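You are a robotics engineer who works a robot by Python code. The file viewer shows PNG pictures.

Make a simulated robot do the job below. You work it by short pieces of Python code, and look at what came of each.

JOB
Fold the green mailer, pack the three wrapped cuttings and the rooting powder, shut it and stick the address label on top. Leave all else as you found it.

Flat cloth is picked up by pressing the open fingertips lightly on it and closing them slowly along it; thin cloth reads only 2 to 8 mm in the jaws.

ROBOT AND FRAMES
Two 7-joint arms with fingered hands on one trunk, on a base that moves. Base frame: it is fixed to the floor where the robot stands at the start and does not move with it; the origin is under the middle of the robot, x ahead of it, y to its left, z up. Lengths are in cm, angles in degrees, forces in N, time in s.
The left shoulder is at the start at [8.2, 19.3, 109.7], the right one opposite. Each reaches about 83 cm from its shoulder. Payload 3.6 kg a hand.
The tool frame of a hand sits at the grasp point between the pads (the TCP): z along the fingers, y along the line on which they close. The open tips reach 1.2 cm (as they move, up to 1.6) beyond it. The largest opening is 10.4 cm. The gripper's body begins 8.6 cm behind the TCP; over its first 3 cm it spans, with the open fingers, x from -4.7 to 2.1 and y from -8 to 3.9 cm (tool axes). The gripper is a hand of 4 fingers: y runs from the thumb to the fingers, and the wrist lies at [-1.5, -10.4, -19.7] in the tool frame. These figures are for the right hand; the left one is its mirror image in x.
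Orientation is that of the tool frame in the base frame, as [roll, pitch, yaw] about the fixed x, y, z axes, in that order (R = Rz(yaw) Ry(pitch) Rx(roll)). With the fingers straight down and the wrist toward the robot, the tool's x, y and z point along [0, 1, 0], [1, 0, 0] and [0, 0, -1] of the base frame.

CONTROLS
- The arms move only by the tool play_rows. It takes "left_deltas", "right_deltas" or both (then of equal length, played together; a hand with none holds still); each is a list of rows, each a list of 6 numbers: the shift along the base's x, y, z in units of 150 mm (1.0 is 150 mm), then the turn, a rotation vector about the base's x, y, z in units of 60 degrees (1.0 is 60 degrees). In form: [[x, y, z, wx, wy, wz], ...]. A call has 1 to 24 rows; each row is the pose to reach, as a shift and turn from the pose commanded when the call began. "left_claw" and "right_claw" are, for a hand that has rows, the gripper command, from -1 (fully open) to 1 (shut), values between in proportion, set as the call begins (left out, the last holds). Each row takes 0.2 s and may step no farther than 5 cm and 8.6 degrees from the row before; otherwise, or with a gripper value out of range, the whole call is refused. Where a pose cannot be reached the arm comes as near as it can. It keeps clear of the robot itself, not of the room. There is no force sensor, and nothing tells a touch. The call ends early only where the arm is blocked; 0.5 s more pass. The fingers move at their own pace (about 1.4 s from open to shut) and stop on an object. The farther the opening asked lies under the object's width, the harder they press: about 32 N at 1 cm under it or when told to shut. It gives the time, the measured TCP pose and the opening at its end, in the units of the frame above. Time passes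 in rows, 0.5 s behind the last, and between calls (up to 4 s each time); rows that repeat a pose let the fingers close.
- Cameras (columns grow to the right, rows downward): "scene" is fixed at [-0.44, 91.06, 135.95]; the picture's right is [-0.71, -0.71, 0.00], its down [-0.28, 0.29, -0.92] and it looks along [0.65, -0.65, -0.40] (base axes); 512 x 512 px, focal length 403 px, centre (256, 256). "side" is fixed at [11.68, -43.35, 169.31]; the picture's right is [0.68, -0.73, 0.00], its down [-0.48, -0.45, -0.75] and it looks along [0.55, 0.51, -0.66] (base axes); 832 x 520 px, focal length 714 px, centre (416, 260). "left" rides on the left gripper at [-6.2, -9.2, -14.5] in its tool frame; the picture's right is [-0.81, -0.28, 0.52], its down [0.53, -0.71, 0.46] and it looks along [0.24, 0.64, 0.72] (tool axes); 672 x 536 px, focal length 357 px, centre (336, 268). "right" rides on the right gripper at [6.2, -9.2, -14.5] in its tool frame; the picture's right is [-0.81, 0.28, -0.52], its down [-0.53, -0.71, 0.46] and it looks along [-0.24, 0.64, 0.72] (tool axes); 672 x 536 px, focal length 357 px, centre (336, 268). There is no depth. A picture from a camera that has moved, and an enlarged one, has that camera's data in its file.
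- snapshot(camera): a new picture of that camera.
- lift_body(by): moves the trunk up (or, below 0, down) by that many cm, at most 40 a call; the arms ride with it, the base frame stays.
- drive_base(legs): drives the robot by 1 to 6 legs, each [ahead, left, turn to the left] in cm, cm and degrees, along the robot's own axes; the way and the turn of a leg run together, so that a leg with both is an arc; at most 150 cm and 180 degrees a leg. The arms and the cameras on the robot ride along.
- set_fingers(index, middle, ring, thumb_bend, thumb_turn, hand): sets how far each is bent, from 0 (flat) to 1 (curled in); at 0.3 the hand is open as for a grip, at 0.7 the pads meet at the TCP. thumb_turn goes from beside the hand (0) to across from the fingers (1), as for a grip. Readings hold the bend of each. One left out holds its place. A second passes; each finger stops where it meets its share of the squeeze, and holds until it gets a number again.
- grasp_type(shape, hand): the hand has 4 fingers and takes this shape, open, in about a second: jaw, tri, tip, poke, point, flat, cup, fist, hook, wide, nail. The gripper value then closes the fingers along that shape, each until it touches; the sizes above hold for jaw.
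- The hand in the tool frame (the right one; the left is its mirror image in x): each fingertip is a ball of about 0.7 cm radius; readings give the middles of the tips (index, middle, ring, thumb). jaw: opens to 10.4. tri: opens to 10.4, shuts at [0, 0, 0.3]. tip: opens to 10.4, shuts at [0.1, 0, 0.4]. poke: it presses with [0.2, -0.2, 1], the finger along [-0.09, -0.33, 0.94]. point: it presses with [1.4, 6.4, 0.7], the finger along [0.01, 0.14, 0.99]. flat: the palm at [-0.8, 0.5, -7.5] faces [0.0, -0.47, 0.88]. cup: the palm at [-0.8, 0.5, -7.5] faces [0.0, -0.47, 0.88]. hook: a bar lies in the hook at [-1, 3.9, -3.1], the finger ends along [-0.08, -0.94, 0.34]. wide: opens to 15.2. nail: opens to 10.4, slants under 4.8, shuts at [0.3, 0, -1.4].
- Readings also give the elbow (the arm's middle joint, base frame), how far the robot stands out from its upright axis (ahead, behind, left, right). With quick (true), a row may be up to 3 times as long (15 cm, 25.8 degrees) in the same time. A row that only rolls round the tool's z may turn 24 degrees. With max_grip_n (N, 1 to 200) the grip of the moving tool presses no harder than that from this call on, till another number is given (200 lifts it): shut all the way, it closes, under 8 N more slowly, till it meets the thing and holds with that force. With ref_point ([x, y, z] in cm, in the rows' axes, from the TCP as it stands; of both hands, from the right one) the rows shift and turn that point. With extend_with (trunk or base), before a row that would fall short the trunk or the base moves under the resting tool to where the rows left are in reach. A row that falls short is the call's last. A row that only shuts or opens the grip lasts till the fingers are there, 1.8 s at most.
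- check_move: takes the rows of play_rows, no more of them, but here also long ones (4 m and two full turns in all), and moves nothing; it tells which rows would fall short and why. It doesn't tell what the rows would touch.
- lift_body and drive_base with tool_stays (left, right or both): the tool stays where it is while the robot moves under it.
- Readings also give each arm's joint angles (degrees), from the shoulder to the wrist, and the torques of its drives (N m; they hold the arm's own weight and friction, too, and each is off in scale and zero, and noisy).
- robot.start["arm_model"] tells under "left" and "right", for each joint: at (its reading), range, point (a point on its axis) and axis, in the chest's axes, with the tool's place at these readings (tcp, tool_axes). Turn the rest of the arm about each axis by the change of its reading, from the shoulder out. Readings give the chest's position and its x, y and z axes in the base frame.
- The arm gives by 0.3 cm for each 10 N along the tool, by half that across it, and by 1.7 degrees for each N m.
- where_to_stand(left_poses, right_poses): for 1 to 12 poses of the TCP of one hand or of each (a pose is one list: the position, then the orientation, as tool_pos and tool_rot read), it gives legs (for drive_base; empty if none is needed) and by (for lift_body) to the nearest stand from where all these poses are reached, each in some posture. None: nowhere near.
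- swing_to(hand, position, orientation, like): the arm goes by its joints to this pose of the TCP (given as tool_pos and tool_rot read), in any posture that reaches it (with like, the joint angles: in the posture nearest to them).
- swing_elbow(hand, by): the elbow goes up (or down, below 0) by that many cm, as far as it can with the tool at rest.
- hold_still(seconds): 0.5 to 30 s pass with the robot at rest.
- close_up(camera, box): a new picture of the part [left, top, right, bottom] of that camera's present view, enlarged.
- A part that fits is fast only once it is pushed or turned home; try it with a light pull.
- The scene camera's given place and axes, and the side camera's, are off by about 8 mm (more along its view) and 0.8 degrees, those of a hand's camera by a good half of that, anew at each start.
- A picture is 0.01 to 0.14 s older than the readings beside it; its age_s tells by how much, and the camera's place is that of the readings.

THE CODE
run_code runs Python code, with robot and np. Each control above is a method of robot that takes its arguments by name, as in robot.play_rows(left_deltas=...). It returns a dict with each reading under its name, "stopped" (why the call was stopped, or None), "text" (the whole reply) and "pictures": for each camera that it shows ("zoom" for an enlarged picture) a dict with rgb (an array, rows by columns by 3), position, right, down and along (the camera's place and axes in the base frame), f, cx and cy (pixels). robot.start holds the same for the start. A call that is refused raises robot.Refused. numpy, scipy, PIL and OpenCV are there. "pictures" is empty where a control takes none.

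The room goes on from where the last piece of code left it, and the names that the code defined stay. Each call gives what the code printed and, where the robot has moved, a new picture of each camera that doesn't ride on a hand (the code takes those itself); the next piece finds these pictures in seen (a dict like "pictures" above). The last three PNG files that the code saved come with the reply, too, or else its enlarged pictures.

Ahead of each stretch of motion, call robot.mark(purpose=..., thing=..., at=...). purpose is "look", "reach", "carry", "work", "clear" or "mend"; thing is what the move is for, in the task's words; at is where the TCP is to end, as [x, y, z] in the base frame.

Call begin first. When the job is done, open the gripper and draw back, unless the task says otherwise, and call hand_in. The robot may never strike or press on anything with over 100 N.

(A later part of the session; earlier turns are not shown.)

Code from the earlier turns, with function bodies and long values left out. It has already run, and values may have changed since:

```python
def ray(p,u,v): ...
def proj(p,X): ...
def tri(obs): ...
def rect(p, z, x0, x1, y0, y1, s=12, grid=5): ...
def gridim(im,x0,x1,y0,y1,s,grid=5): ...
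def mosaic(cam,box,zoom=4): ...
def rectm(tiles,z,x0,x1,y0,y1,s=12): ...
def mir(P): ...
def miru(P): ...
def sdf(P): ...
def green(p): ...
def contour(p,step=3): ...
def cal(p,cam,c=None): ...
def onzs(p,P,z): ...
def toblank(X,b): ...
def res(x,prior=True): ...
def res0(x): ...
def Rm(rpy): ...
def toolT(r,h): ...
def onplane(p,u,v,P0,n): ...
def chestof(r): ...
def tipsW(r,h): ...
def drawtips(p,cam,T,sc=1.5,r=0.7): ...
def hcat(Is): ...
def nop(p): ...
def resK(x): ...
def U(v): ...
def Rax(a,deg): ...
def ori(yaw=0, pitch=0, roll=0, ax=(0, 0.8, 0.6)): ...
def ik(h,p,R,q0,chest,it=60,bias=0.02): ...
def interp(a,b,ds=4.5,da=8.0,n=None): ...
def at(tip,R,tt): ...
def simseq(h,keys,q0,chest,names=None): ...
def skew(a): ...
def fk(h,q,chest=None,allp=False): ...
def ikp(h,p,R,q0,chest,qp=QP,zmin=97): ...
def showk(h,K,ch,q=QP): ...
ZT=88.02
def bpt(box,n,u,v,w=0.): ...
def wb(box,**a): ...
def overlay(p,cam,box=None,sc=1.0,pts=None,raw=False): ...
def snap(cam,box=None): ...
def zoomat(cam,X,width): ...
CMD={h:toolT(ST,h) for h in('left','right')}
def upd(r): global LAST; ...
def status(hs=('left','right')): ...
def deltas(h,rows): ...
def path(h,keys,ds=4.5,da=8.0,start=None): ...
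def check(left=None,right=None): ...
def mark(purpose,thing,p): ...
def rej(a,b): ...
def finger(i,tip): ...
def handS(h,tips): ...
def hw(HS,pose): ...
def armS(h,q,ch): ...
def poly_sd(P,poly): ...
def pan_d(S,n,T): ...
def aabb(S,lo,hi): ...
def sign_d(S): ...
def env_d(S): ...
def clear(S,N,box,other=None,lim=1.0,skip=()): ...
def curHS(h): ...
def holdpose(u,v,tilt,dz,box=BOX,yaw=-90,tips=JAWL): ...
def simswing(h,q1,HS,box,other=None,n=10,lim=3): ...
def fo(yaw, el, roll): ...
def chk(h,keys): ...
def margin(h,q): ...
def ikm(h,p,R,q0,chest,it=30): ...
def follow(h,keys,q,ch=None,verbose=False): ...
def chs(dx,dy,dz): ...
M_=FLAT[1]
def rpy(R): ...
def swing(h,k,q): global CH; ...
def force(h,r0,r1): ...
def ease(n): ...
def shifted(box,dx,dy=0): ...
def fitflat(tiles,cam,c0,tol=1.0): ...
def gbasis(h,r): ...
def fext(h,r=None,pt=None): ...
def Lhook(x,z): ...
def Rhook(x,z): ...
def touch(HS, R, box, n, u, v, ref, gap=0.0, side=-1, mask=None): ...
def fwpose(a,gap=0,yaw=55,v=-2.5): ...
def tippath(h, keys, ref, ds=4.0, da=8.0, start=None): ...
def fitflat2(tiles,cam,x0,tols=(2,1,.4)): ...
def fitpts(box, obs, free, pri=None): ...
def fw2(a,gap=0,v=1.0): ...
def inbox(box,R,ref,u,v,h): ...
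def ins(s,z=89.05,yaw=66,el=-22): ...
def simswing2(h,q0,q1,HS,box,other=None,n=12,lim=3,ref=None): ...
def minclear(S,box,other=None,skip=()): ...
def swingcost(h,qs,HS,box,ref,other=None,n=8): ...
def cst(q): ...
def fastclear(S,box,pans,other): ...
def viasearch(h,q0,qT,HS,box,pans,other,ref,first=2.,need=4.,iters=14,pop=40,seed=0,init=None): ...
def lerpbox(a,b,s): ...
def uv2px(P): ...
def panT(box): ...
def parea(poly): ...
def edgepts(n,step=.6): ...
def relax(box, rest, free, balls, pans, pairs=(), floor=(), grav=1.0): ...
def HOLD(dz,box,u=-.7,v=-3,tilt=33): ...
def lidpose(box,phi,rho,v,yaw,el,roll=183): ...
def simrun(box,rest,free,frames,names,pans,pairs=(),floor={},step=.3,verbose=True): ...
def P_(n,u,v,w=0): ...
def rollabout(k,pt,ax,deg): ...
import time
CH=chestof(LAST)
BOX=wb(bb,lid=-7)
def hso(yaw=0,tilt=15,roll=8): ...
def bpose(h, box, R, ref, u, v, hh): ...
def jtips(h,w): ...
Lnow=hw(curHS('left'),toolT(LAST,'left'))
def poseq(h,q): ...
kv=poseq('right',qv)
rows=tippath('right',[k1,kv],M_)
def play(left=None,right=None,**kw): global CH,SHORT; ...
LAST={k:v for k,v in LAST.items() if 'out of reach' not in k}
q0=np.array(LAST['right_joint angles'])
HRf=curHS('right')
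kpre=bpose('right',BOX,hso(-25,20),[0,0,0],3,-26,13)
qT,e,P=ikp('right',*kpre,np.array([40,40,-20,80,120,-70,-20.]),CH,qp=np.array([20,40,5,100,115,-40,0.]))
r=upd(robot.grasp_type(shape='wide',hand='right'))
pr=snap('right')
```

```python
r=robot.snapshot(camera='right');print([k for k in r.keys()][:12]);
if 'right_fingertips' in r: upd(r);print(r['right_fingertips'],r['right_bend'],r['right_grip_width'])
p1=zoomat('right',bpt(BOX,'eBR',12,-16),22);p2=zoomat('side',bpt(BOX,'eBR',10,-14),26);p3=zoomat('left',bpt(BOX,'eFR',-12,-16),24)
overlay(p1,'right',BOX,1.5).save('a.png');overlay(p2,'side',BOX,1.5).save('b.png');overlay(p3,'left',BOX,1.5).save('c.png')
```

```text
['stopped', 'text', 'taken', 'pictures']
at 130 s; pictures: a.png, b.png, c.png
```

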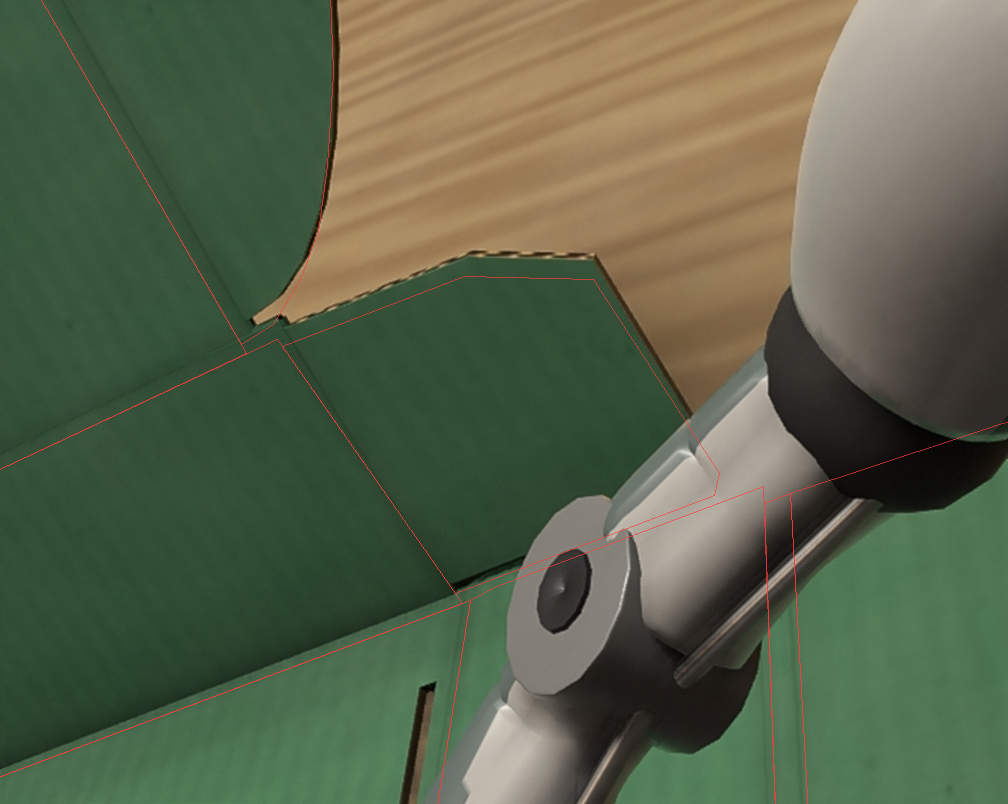

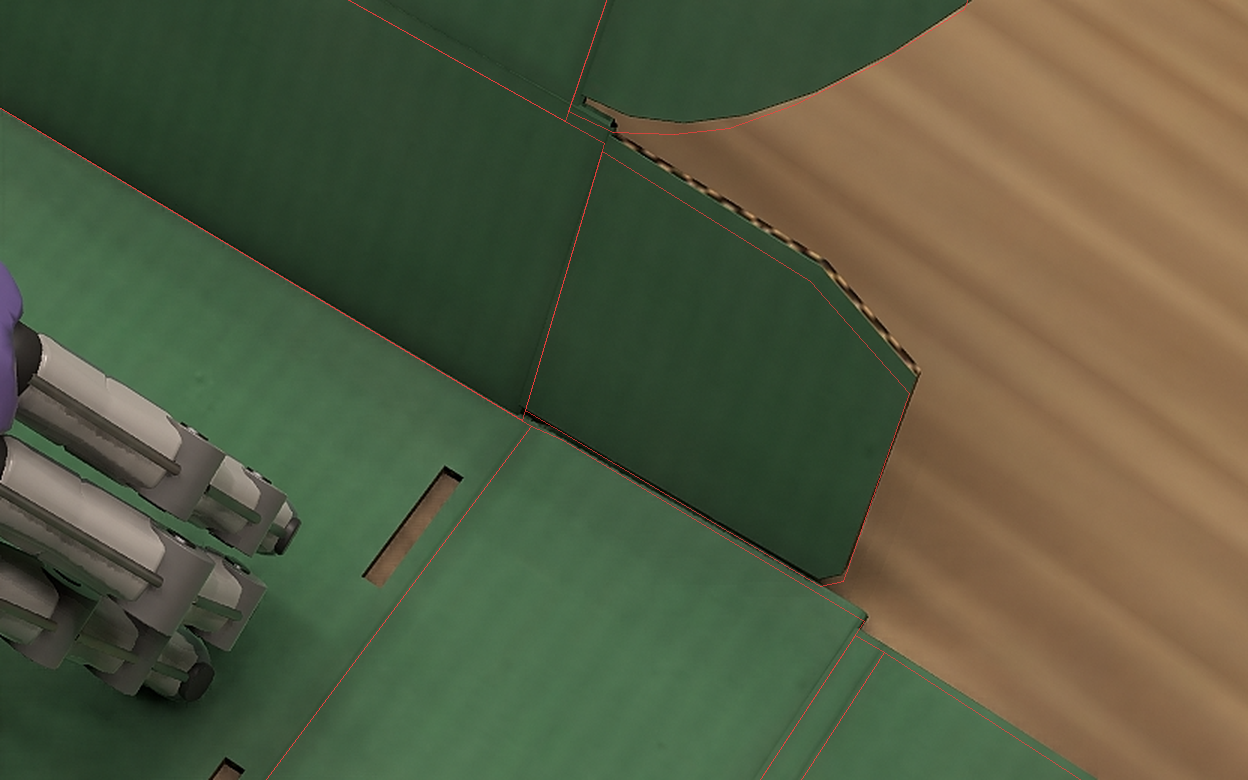

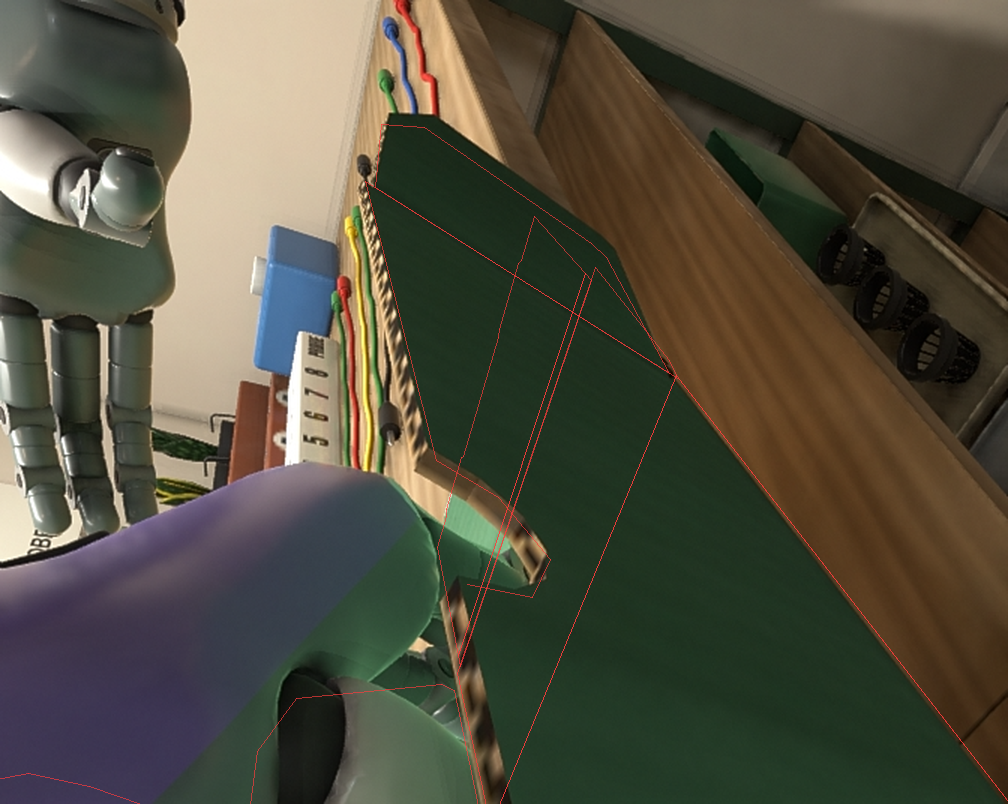

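```python
o=[(p2,'side',*P_('eBR',15.05,-16.85,.1),np.array([822,262])/1.5),(p2,'side',*P_('eBR',13.8,-19.4,.1),np.array([917,376])/1.5),(p2,'side',*P_('eBR',15.35,-12,.1),np.array([613,134])/1.5),(p2,'side',*P_('eBR',8.15,-19,.1),np.array([821,579])/1.5),
(p1,'right',*P_('eBR',15.05,-16.85,.1),np.array([470,256])/1.5),(p1,'right',*P_('eBR',13.8,-19.4,.1),np.array([594,259])/1.5),(p1,'right',*P_('eBR',15.35,-12,.1),np.array([289,325])/1.5),
(p3,'left',*P_('eFR',-13.8,-19.4,-.1),np.array([432,115])/1.5),(p3,'left',*P_('eFR',-15.05,-16.85,-.1),np.array([388,114])/1.5)]
BOX=fitpts(BOX,o,['B','eBR','eFR'])
BOX['a']['lid']=-3
TY=np.array([[.7,3.3,5.9,8.32],[.7,3.3,5.9,8.5],[.8,3.4,6.,8.37],[-.8,-3.4,-6,-8.35]])
TZ=np.array([[.4,.85,.25,-1.52],[.4,.9,.4,-1.32],[0,.5,0,-1.7],[.3,.7,.2,-1.4]])
TX=np.array([[.6,.58,.6,.59],[-1.1,-1.1,-1.1,-1.14],[-2.7,-2.73,-2.82,-2.88],[0]*4])
_HC={}
def JH(h,w):
    key=(h,round(w,1))
    if key not in _HC:_HC[key]=handS(h,jtips(h,round(w,1)))
    return _HC[key]
def earkeys(h,box,tilt=14,roll=10):
    O=[0,0,0];Mw=[-1.1,8.4,-1.3]
    def k(yaw,u,v,w,hh=3.75): return (*bpose(h,box,hso(yaw,tilt,roll),O,u,v,hh),w)
    return [k(6,3.6,-21.5,15.2,5.5),k(13,2.9,-16.6,15.2),k(13,-1.0,-17.0,15.2),k(13,-2.6,-17.2,15.2),k(0,-2.6,-15.5,15.2),k(0,-0.3,-16.0,7.0),k(0,0,-12,7.0),k(0,0,-6.6,7.0)]
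KE=earkeys('right',BOX)
for k in KE:
    S=hw(JH('right',k[2]),k);B_=toblank(S[:,:3],[*BOX['c'],BOX['yaw'],0,1,1])
    N=JH('right',k[2])[1]
    print([(np.r_[B_[N.index(n)],S[N.index(n),2]-ZT]).round(1).tolist() for n in('idxT','ringT','thT')],clear(np.vstack([S]),N,BOX,None,1.2))
```

```text
{'B': np.float64(69.71), 'eBR': np.float64(-1.73), 'eFR': np.float64(-6.89)} res [ 0.07  0.07  0.12  0.03  0.05  0.09  0.04  0.09  0.11  0.08  0.16  0.09  0.13  0.15 -0.02 -0.01 -0.03 -0.01]
[[11.7, -21.6, 7.9], [12.6, -22.6, 4.7], [-4.5, -24.1, 4.5]] 
[[11.0, -15.7, 6.2], [11.9, -16.6, 2.9], [-4.8, -20.2, 2.8]] table:1.03(wrist) cables:-0.55(wrist) eBR:-0.41(idx2) iR:1.05(palm)
[[7.1, -16.1, 6.2], [8.0, -17.0, 2.9], [-8.7, -20.6, 2.8]] table:1.03(wrist) cables:-0.44(wrist) eFR:0.63(thT) eBR:0.08(ring2) iR:1.08(palm)
[[5.5, -16.3, 6.2], [6.4, -17.2, 2.9], [-10.3, -20.8, 2.8]] table:1.03(wrist) cables:0.19(wrist) eFR:0.86(thT) iR:1.10(palm)
[[5.5, -16.5, 6.2], [6.2, -17.5, 2.9], [-10.9, -17.3, 2.8]] table:1.12(palm) eFR:-0.01(th2) iR:0.92(palm)
[[3.7, -14.9, 4.9], [4.4, -16.0, 1.8], [-4.5, -15.5, 3.0]] table:1.06(wrist) oR:0.92(ringT) iR:0.92(palm)
[[4.0, -10.9, 4.9], [4.7, -12.0, 1.8], [-4.2, -11.5, 3.0]] table:1.06(wrist) base:0.92(ringT) oR:0.94(ringT) iR:0.86(wrist)
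[[4.0, -5.5, 4.9], [4.7, -6.6, 1.8], [-4.2, -6.1, 3.0]] table:1.06(wrist) base:0.92(ringT) eFR:0.51(wrist) oR:0.87(wrist) sR:0.86(wrist) iR:0.88(wrist)
at 130 s; pictures: none, as the robot has not moved
```

```python
def tb(X,box=None):
    box=box or BOX;X=np.atleast_2d(X);return np.c_[toblank(X[:,:3],[*box['c'],box['yaw'],0,1,1]),X[:,2]-ZT]
def earkeys(h,box,tilt=26,roll=8):
    O=[0,0,0]
    def k(yaw,u,v,w,hh=3.6): return (*bpose(h,box,hso(yaw,tilt,roll),O,u,v,hh),w)
    return [k(6,4.0,-22,15.2,5.0),k(15,3.7,-16.8,15.2,3.0),k(15,0,-16.8,15.2,3.0),k(15,-2.9,-17.2,15.2,3.0),k(0,-3.1,-15.5,15.2,3.0),k(0,-0.3,-15.8,7.4),k(0,0,-12,7.4),k(0,0.1,-5.8,7.4)]
def frames_(h,K,n=3):
    out=[hw(JH(h,K[0][2]),K[0])]
    for a,b in zip(K[:-1],K[1:]):
        for s,k in zip(np.arange(1,n+1)/n,interp(a[:2],b[:2],n=n)):out.append(hw(JH(h,a[2]+(b[2]-a[2])*s),k))
    return out
KE=earkeys('right',BOX);N=JH('right',10)[1]
Q,mm,we,tot=follow('right',KE,np.array(LAST['right_joint angles']),verbose=True)
for k,q in zip(KE,Q):
    S=hw(JH('right',k[2]),k);B_=tb(S)
    print([B_[N.index(n)].round(1).tolist() for n in('idxT','ringT','thT')],clear(np.vstack([S,armS('right',q,CH)]),N,BOX,None,1.5))
t0=time.time()
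out,rest=simrun(BOX,{'F':75,'B':75,'eFR':-7,'eBR':-2},['F','B','eFR','eBR'],frames_('right',KE,2),N,['F','B','eFR','eBR'],step=.5);print(time.time()-t0)
```

```text
[ 34.  46.  -7.  81. 119. -66. -15.] e 0.0 elb [ 23. -44. 101.] wr [ 52. -47.  99.]
   [ 39.  41. -14.  79. 116. -70. -18.] e 0.0 elb [ 25. -42. 100.] wr [ 54. -43.  97.]
   [ 31.  44. -10.  87. 118. -68. -17.] e 0.0 elb [ 22. -44. 100.] wr [ 50. -43.  97.]
   [ 23.  47.  -7.  92. 120. -67. -18.] e 0.0 elb [ 19. -45. 101.] wr [ 47. -44.  97.]
   [  9.  47.  -1. 107. 115. -46. -11.] e 0.0 elb [ 13. -45. 101.] wr [ 42. -41.  97.]
   [ 16.  47.  -5. 103. 114. -47.  -9.] e 0.0 elb [ 16. -45. 100.] wr [ 44. -41.  98.]
   [ 18.  46. -10. 107. 109. -42.  -3.] e 0.0 elb [ 16. -44. 100.] wr [ 44. -37.  98.]
   [ 21.  44. -20. 113.  96. -33.   8.] e 0.0 elb [ 18. -43.  99.] wr [ 44. -31.  98.]
[[12.2, -21.7, 7.3], [12.9, -23.4, 4.4], [-4.1, -24.7, 4.7]] 
[[11.7, -15.3, 5.3], [12.7, -16.8, 2.4], [-3.9, -20.7, 2.7]] eBR:0.25(idxs1)
[[8.0, -15.3, 5.3], [9.0, -16.8, 2.4], [-7.6, -20.7, 2.7]] eFR:1.42(thT) eBR:-0.90(ring2)
[[5.1, -15.7, 5.3], [6.1, -17.2, 2.4], [-10.5, -21.1, 2.7]] eFR:1.26(thT) oR:1.46(ringT)
[[5.0, -16.1, 5.3], [5.6, -17.8, 2.4], [-11.4, -17.3, 2.7]] eFR:0.12(ths1) oR:1.46(ringT)
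[[4.0, -14.6, 4.4], [4.5, -16.3, 1.6], [-4.7, -15.5, 2.9]] table:0.90(ringT) oR:0.70(ringT)
[[4.3, -10.8, 4.4], [4.8, -12.5, 1.6], [-4.4, -11.7, 2.9]] table:0.90(ringT) base:0.73(ringT) oR:0.70(ringT)
[[4.4, -4.6, 4.4], [4.9, -6.3, 1.6], [-4.3, -5.5, 2.9]] table:0.90(ringT) base:0.70(ringT) eFR:0.55(wrist)
F 75 B 69 eFR -7 eBR -2 | 
F 75 B 69 eFR -7 eBR -2 | 
F 75 B 69 eFR -7 eBR -2 | 
F 75 B 74 eFR -7 eBR 10 | eBR/idxs1 0.2
F 75 B 84 eFR -7 eBR 21 | eBR/idxT 0.8
F 75 B 85 eFR -7 eBR 38 | eBR/idxT 1.0
F 75 B 77 eFR -7 eBR 55 | eBR/idxT 0.8
F 75 B 76 eFR -7 eBR 54 | eBR/idxT 0.7
F 75 B 76 eFR -7 eBR 53 | eBR/idxT 0.6
F 80 B 74 eFR 21 eBR 65 | eFR/th2 0.3 eFR/ths1 0.1 eBR/idxT 0.8
F 78 B 72 eFR 56 eBR 71 | eFR/thT 0.8 eBR/idxT 0.8
F 76 B 69 eFR 79 eBR 91 | eFR/thT 1.2 eBR/idxT 1.0
F 73 B 65 eFR 105 eBR 112 | eFR/thT 1.4 eBR/idxT 1.1
F 71 B 65 eFR 137 eBR 139 | eFR/thT 1.2 eBR/midT 1.2
F 70 B 57 eFR 152 eBR 152 | eFR/thT 1.1 eBR/ringT 0.5 eBR/rings2 1.1
rest {'F': 75, 'B': 75, 'eFR': 88, 'eBR': 88}
6.412646293640137
at 130 s; pictures: none, as the robot has not moved
```

```python
HL=curHS('left')
print('now',tb(tipsW(LAST,'left')).round(2),clear(hw(HL,toolT(LAST,'left')),HL[1],BOX,None,2))
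for u,tilt in((-.7,33),(0,30),(.5,28)):
    k=HOLD(0,BOX,u=u,v=2.5,tilt=tilt)
    Q,mm,we,tot=follow('left',[k],np.array(LAST['left_joint angles']),verbose=True)
    S=np.vstack([hw(HL,k),armS('left',Q[-1],CH)])
    print(u,tilt,clear(S,HL[1],BOX,hw(JH('right',7.4),KE[-1]),3.5))
    print('  vs ears',[clear(S,HL[1],b,None,2.5,skip=('base','table','F','eFL','oL')) for b in out[-4:]])
print(fext('left')[0])
```

```text
now [[-1.71 -9.65  0.77]
 [-0.2  -9.69  1.67]
 [ 1.   -9.84  2.92]
 [ 0.06  2.04  0.97]] table:0.07(idxT) base:-0.13(idxT) F:1.44(palm) oR:1.97(idxT)
   [ 56.  40. -64. 131.  25. -61. -16.] e 0.0 elb [ 31.  34. 101.] wr [ 40.   7. 107.]
-0.7 33 table:0.19(idxT) base:-0.01(idxT) F:1.51(th0) eFL:3.01(cam) oL:3.35(thT) other:1.84(ringT)
  vs ears ['', '', '', '']
   [ 58.  39. -63. 129.  31. -61. -17.] e 0.0 elb [ 32.  34. 102.] wr [ 41.   7. 107.]
0 30 table:0.18(idxT) base:-0.02(idxT) F:2.39(cam) eFL:2.57(cam) oL:3.35(thT) other:1.28(rings2)
  vs ears ['', '', '', '']
   [ 60.  39. -63. 127.  35. -61. -18.] e 0.0 elb [ 32.  34. 102.] wr [ 42.   7. 107.]
0.5 28 table:0.18(idxT) base:-0.02(idxT) F:2.28(cam) eFL:2.48(cam) oL:3.35(thT) other:0.83(rings2)
  vs ears ['', '', 'eBR:2.33(ringT)', 'eBR:2.34(ringT)']
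[-2.34  3.62 20.15]
at 130 s; pictures: none, as the robot has not moved
```

```python
kh=HOLD(-.85,BOX,u=-.7,v=3.5);c0=CMD['left']
up=np.array([0,0,1.])
Lr=path('left',[(c0[0]+up*1.2,c0[1],1),(c0[0]+up*2.0+[0,1.5,0],c0[1],1),(kh[0]+up*2.0-[0,1.5,0],kh[1],2),(kh[0]+up*1.2,kh[1],1),(kh[0]+up*.5,kh[1],1),(kh[0],kh[1],1)])
Rr_=path('right',[(*KE[0][:2],7)])
print(chk('left',Lr),chk('right',Rr_))
for k in Rr_:print(clear(hw(JH('right',15.2),k),N,BOX,None,2.5),end='|')
mark('reach','right ears of the green mailer',KE[0][0])
r=play(left=Lr,right=Rr_);status();print(fext('left')[0],LAST['right_fingertips'],LAST['right_bend'],LAST['right_grip_width'])
pr=snap('right');pz=zoomat('side',[53,-12,92],45)
overlay(pr,'right',BOX,1.6,pts=tipsW(LAST,'right')).save('a.png');overlay(pz,'side',BOX,1.6).save('b.png')
```

```text
every row is in reach every row is in reach
|||||||left pos [50.03 -1.61 88.92] dev [-0.09 -0.21  0.36] rot dev [-0.66 -0.44  0.04] w 10.23 
   q [ 54.4  42.  -63.3 132.   24.6 -58.4 -16.2] tau [ 6.24  3.54  3.13  1.19  0.55 -0.22 -0.03] elb [29.82, 34.98, 101.76] 
   tips [[50.5, -7.55, 88.59], [51.81, -7.3, 89.38], [53.02, -7.22, 90.63], [49.61, 4.34, 88.82]]
right pos [ 57.56 -26.3   93.23] dev [ 0.08 -0.05  0.11] rot dev [ 0.09 -0.31 -0.1 ] w 15.19 
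   q [ 33.8  44.8  -6.   81.2 117.7 -66.6 -14.8] tau [ 7.97 10.29  7.94  3.85  0.79  0.23 -0.11] elb [22.7, -43.76, 100.81] 
   tips [[65.65, -25.19, 95.51], [65.91, -25.67, 93.85], [66.54, -26.71, 92.51], [49.92, -29.82, 92.79]]
t 134.0 chest [13.8, -2.96, 123.02]
[-2.95  2.89 14.55] [[0.59, 8.32, -1.52], [-1.13, 8.22, -1.26], [-2.88, 8.37, -1.7], [-0.01, -8.29, -1.49]] [0.14, 0.16, 0.12, 0.0, 1.0] 15.19
at 134 s; pictures: scene, side, a.png, b.png
```

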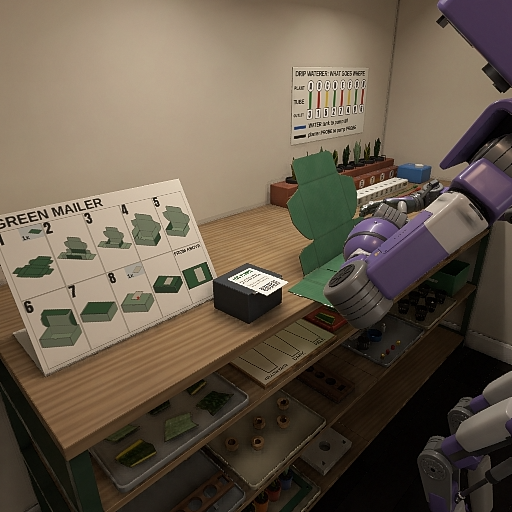

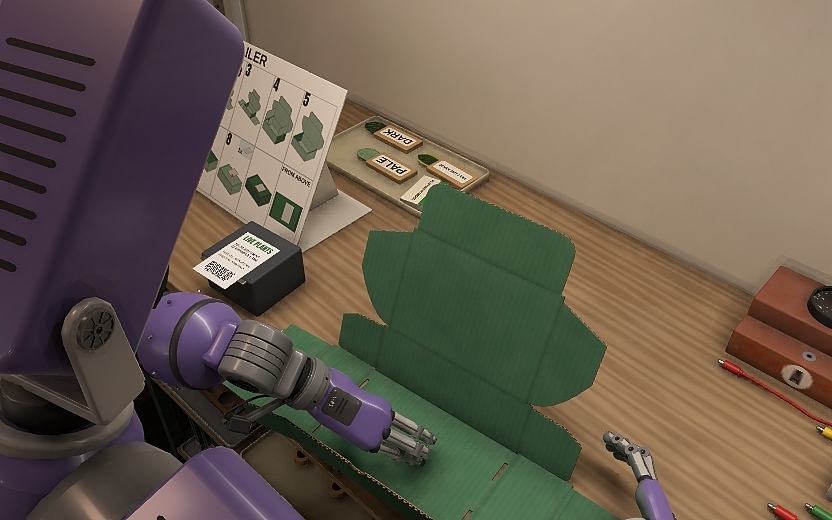

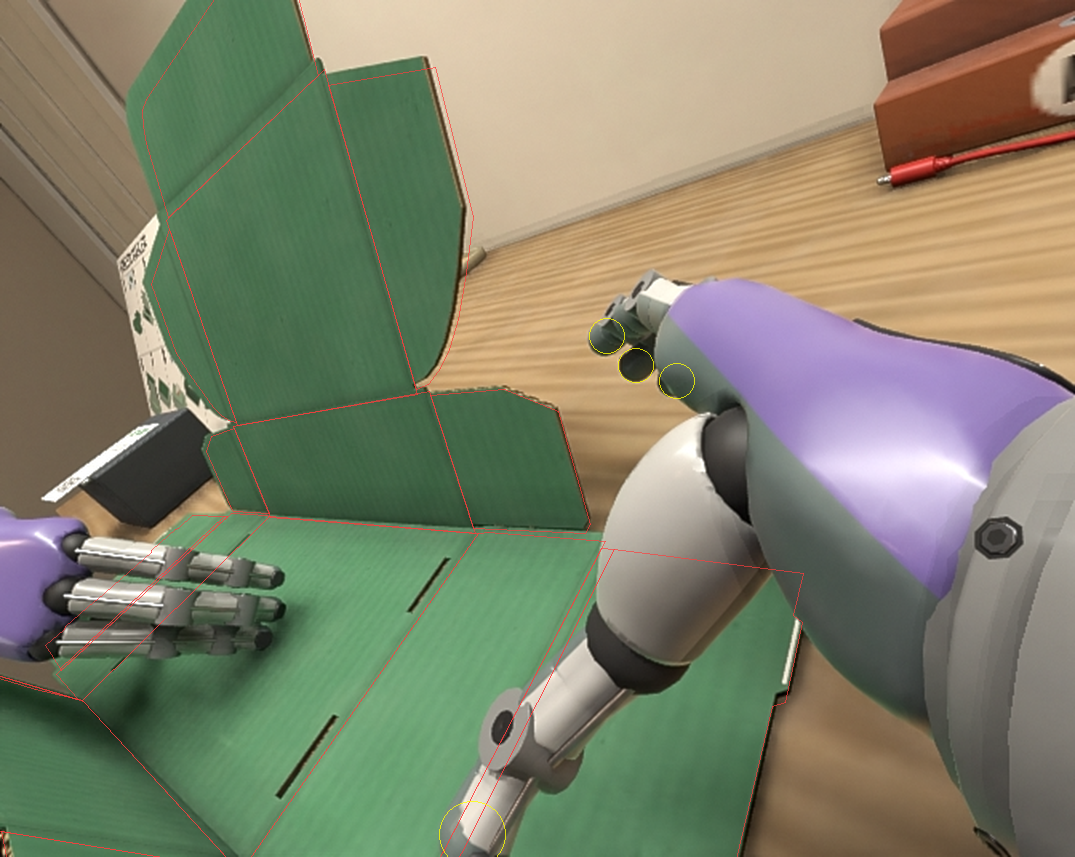

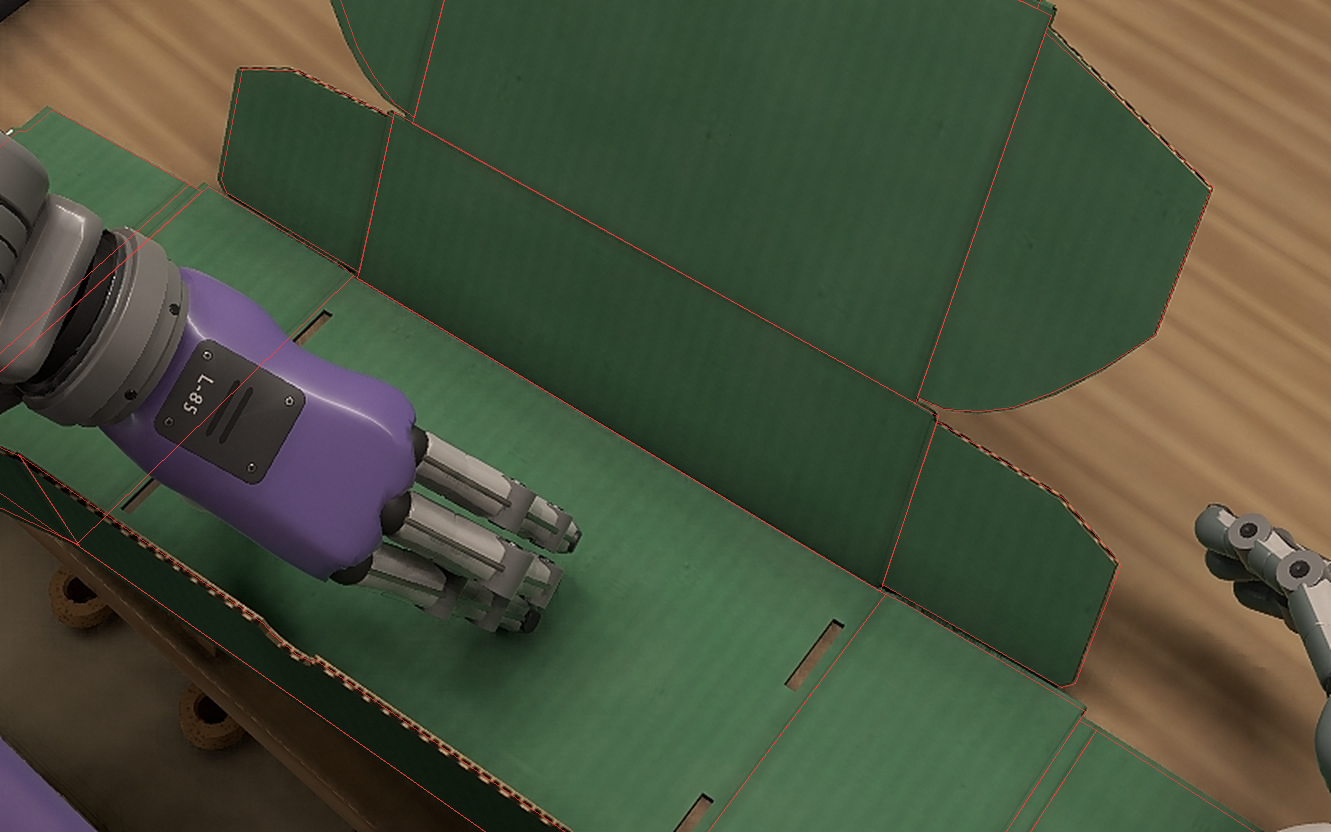

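```python
kh=HOLD(-1.0,BOX,u=-.7,v=3.5)
mark('work','right ears of the green mailer',KE[5][0])
rows=path('right',[k[:2] for k in KE[1:5]],ds=2.2,da=5)
print(len(rows),chk('right',rows))
r=play(left=[kh],right=rows)
pz=zoomat('side',[53,-12,92],45);pr=snap('right')
rows=path('right',[(*KE[5][:2],5)]);rows+=[rows[-1]]
r=play(right=rows,right_claw=1-2*7.4/15.2);status();print(fext('left')[0],LAST['right_fingertips'],LAST['right_bend'],LAST['right_grip_width'])
pz2=zoomat('side',[53,-12,92],45);pr2=snap('right')
b=wb(BOX,eFR=56,eBR=71,B=72,F=78)
hcat([overlay(pr,'right',None,1.2),overlay(pr2,'right',b,1.2,pts=tipsW(LAST,'right'))]).save('a.png');hcat([overlay(pz,'side',None,1),overlay(pz2,'side',b,1)]).save('b.png')
```

```text
10 every row is in reach
left pos [50.02 -1.67 89.3 ] dev [-0.1  -0.27  0.89] rot dev [-1.12 -0.79 -0.39] w 10.31 
   q [ 54.6  42.  -63.2 132.3  24.9 -58.1 -16.3] tau [ 4.16  6.26  0.49 -1.18  0.52 -1.66  0.12] elb [30.18, 34.95, 101.39] 
   tips [[50.36, -6.99, 88.77], [51.75, -7.37, 89.81], [52.96, -7.28, 91.07], [49.5, 4.31, 88.92]]
right pos [ 52.54 -20.57  91.66] dev [ 0.   -0.03 -0.06] rot dev [-0.09 -0.23 -0.14] w 14.32 
   q [ 15.7  46.   -3.7 103.1 113.6 -47.4  -8.4] tau [ 5.06  9.31  7.62  4.05  0.68  0.25 -0.16] elb [15.86, -44.86, 100.11] 
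   tips [[60.59, -20.26, 93.92], [60.77, -20.6, 92.29], [59.98, -21.16, 90.24], [46.33, -21.64, 90.88]]
t 138.4 chest [13.85, -3.06, 122.97]
[-2.91 -0.71 20.68] [[0.63, 8.21, -1.46], [-0.99, 8.13, -1.06], [-2.9, 7.0, -0.59], [0.02, -6.35, -0.04]] [0.14, 0.17, 0.23, 0.13, 1.0] 14.32
at 139 s; pictures: scene, side, a.png, b.png
```

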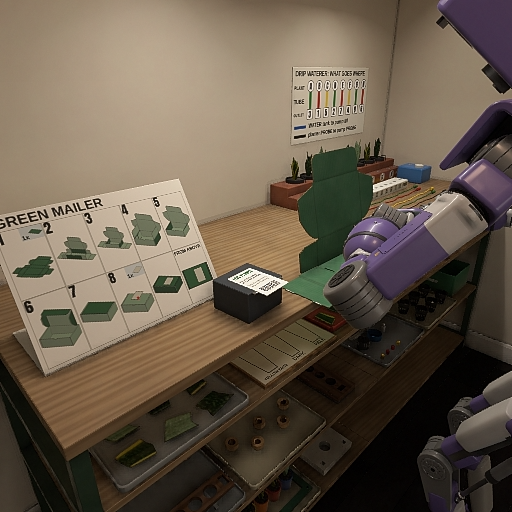

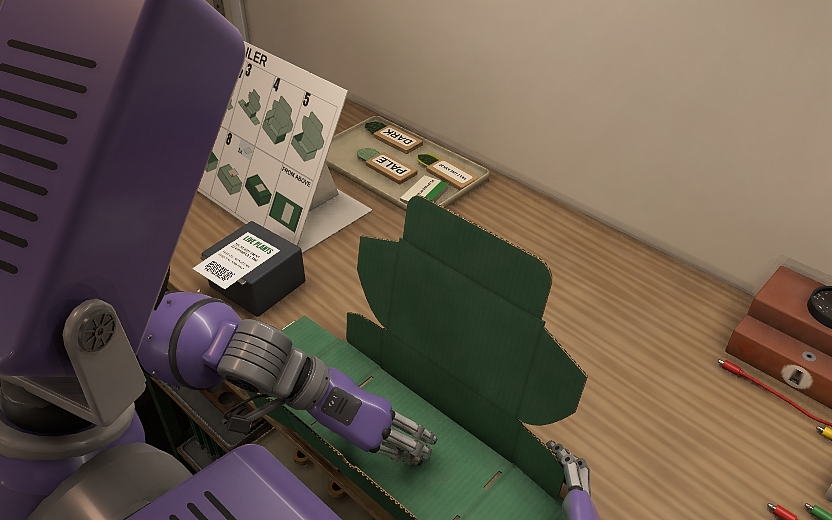

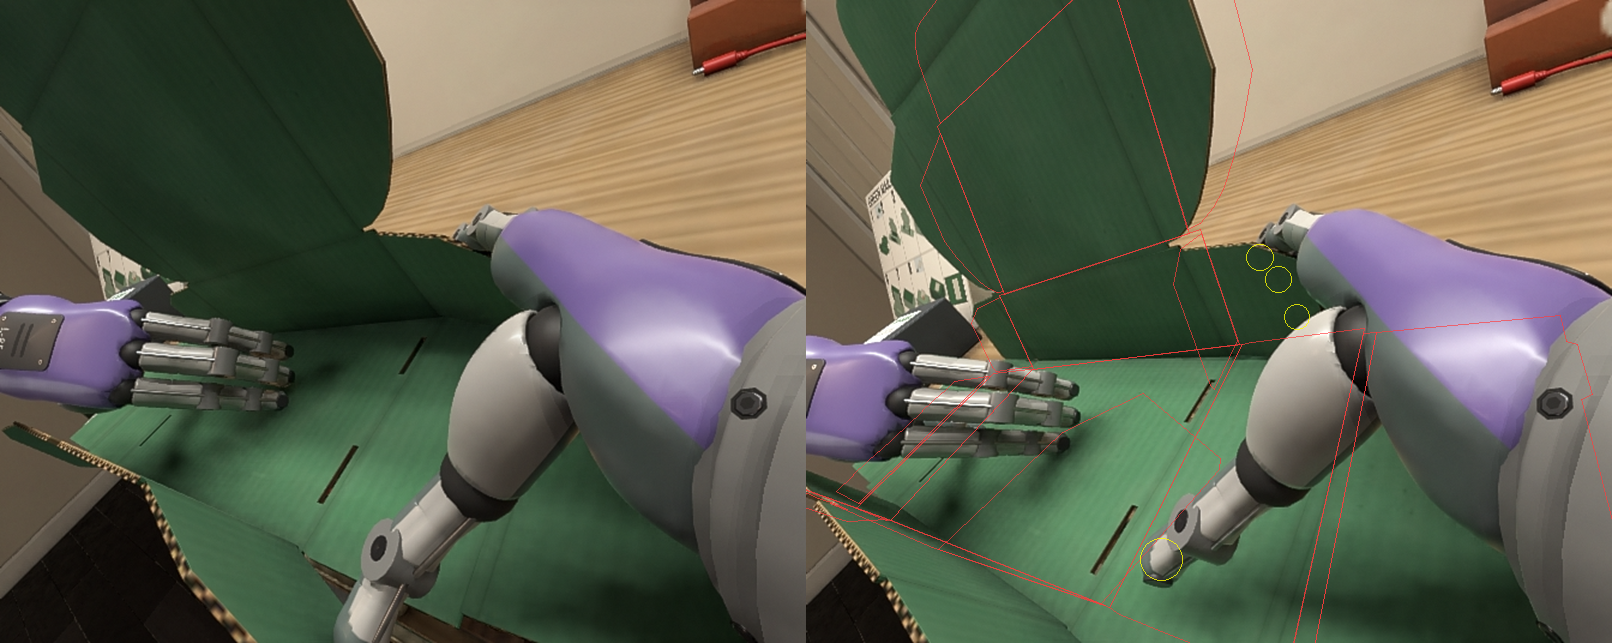

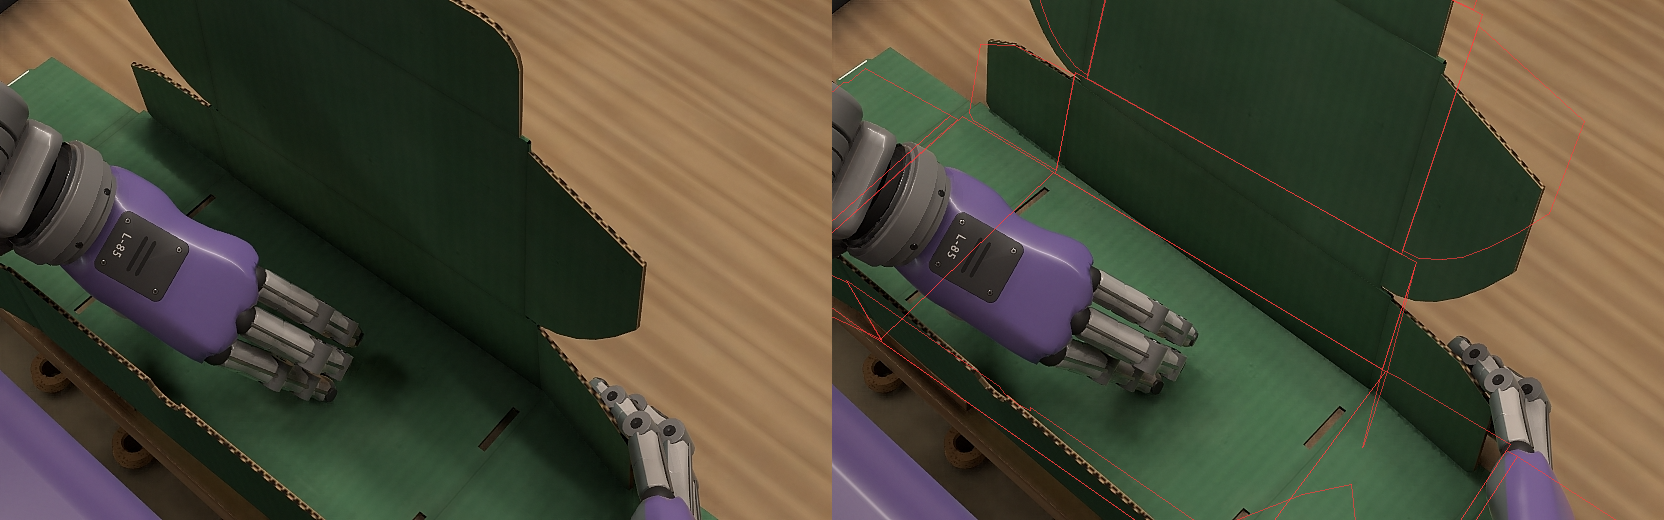

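```python
pr=snap('right');pl=snap('left');pz=zoomat('side',[54,-12,92],40);pc=zoomat('scene',[53,3,93],42)
b=wb(BOX,B=85,eBR=15,lid=0);b['yaw']=0;b['c']=np.array([50.6,-4.7])
overlay(pr,'right',b,2).save('a.png');overlay(pz,'side',b,1.6).save('b.png');hcat([overlay(pc,'scene',b,1.6),overlay(pl,'left',b,1.5)]).save('c.png')
```

```text
at 141 s; pictures: a.png, b.png, c.png
```

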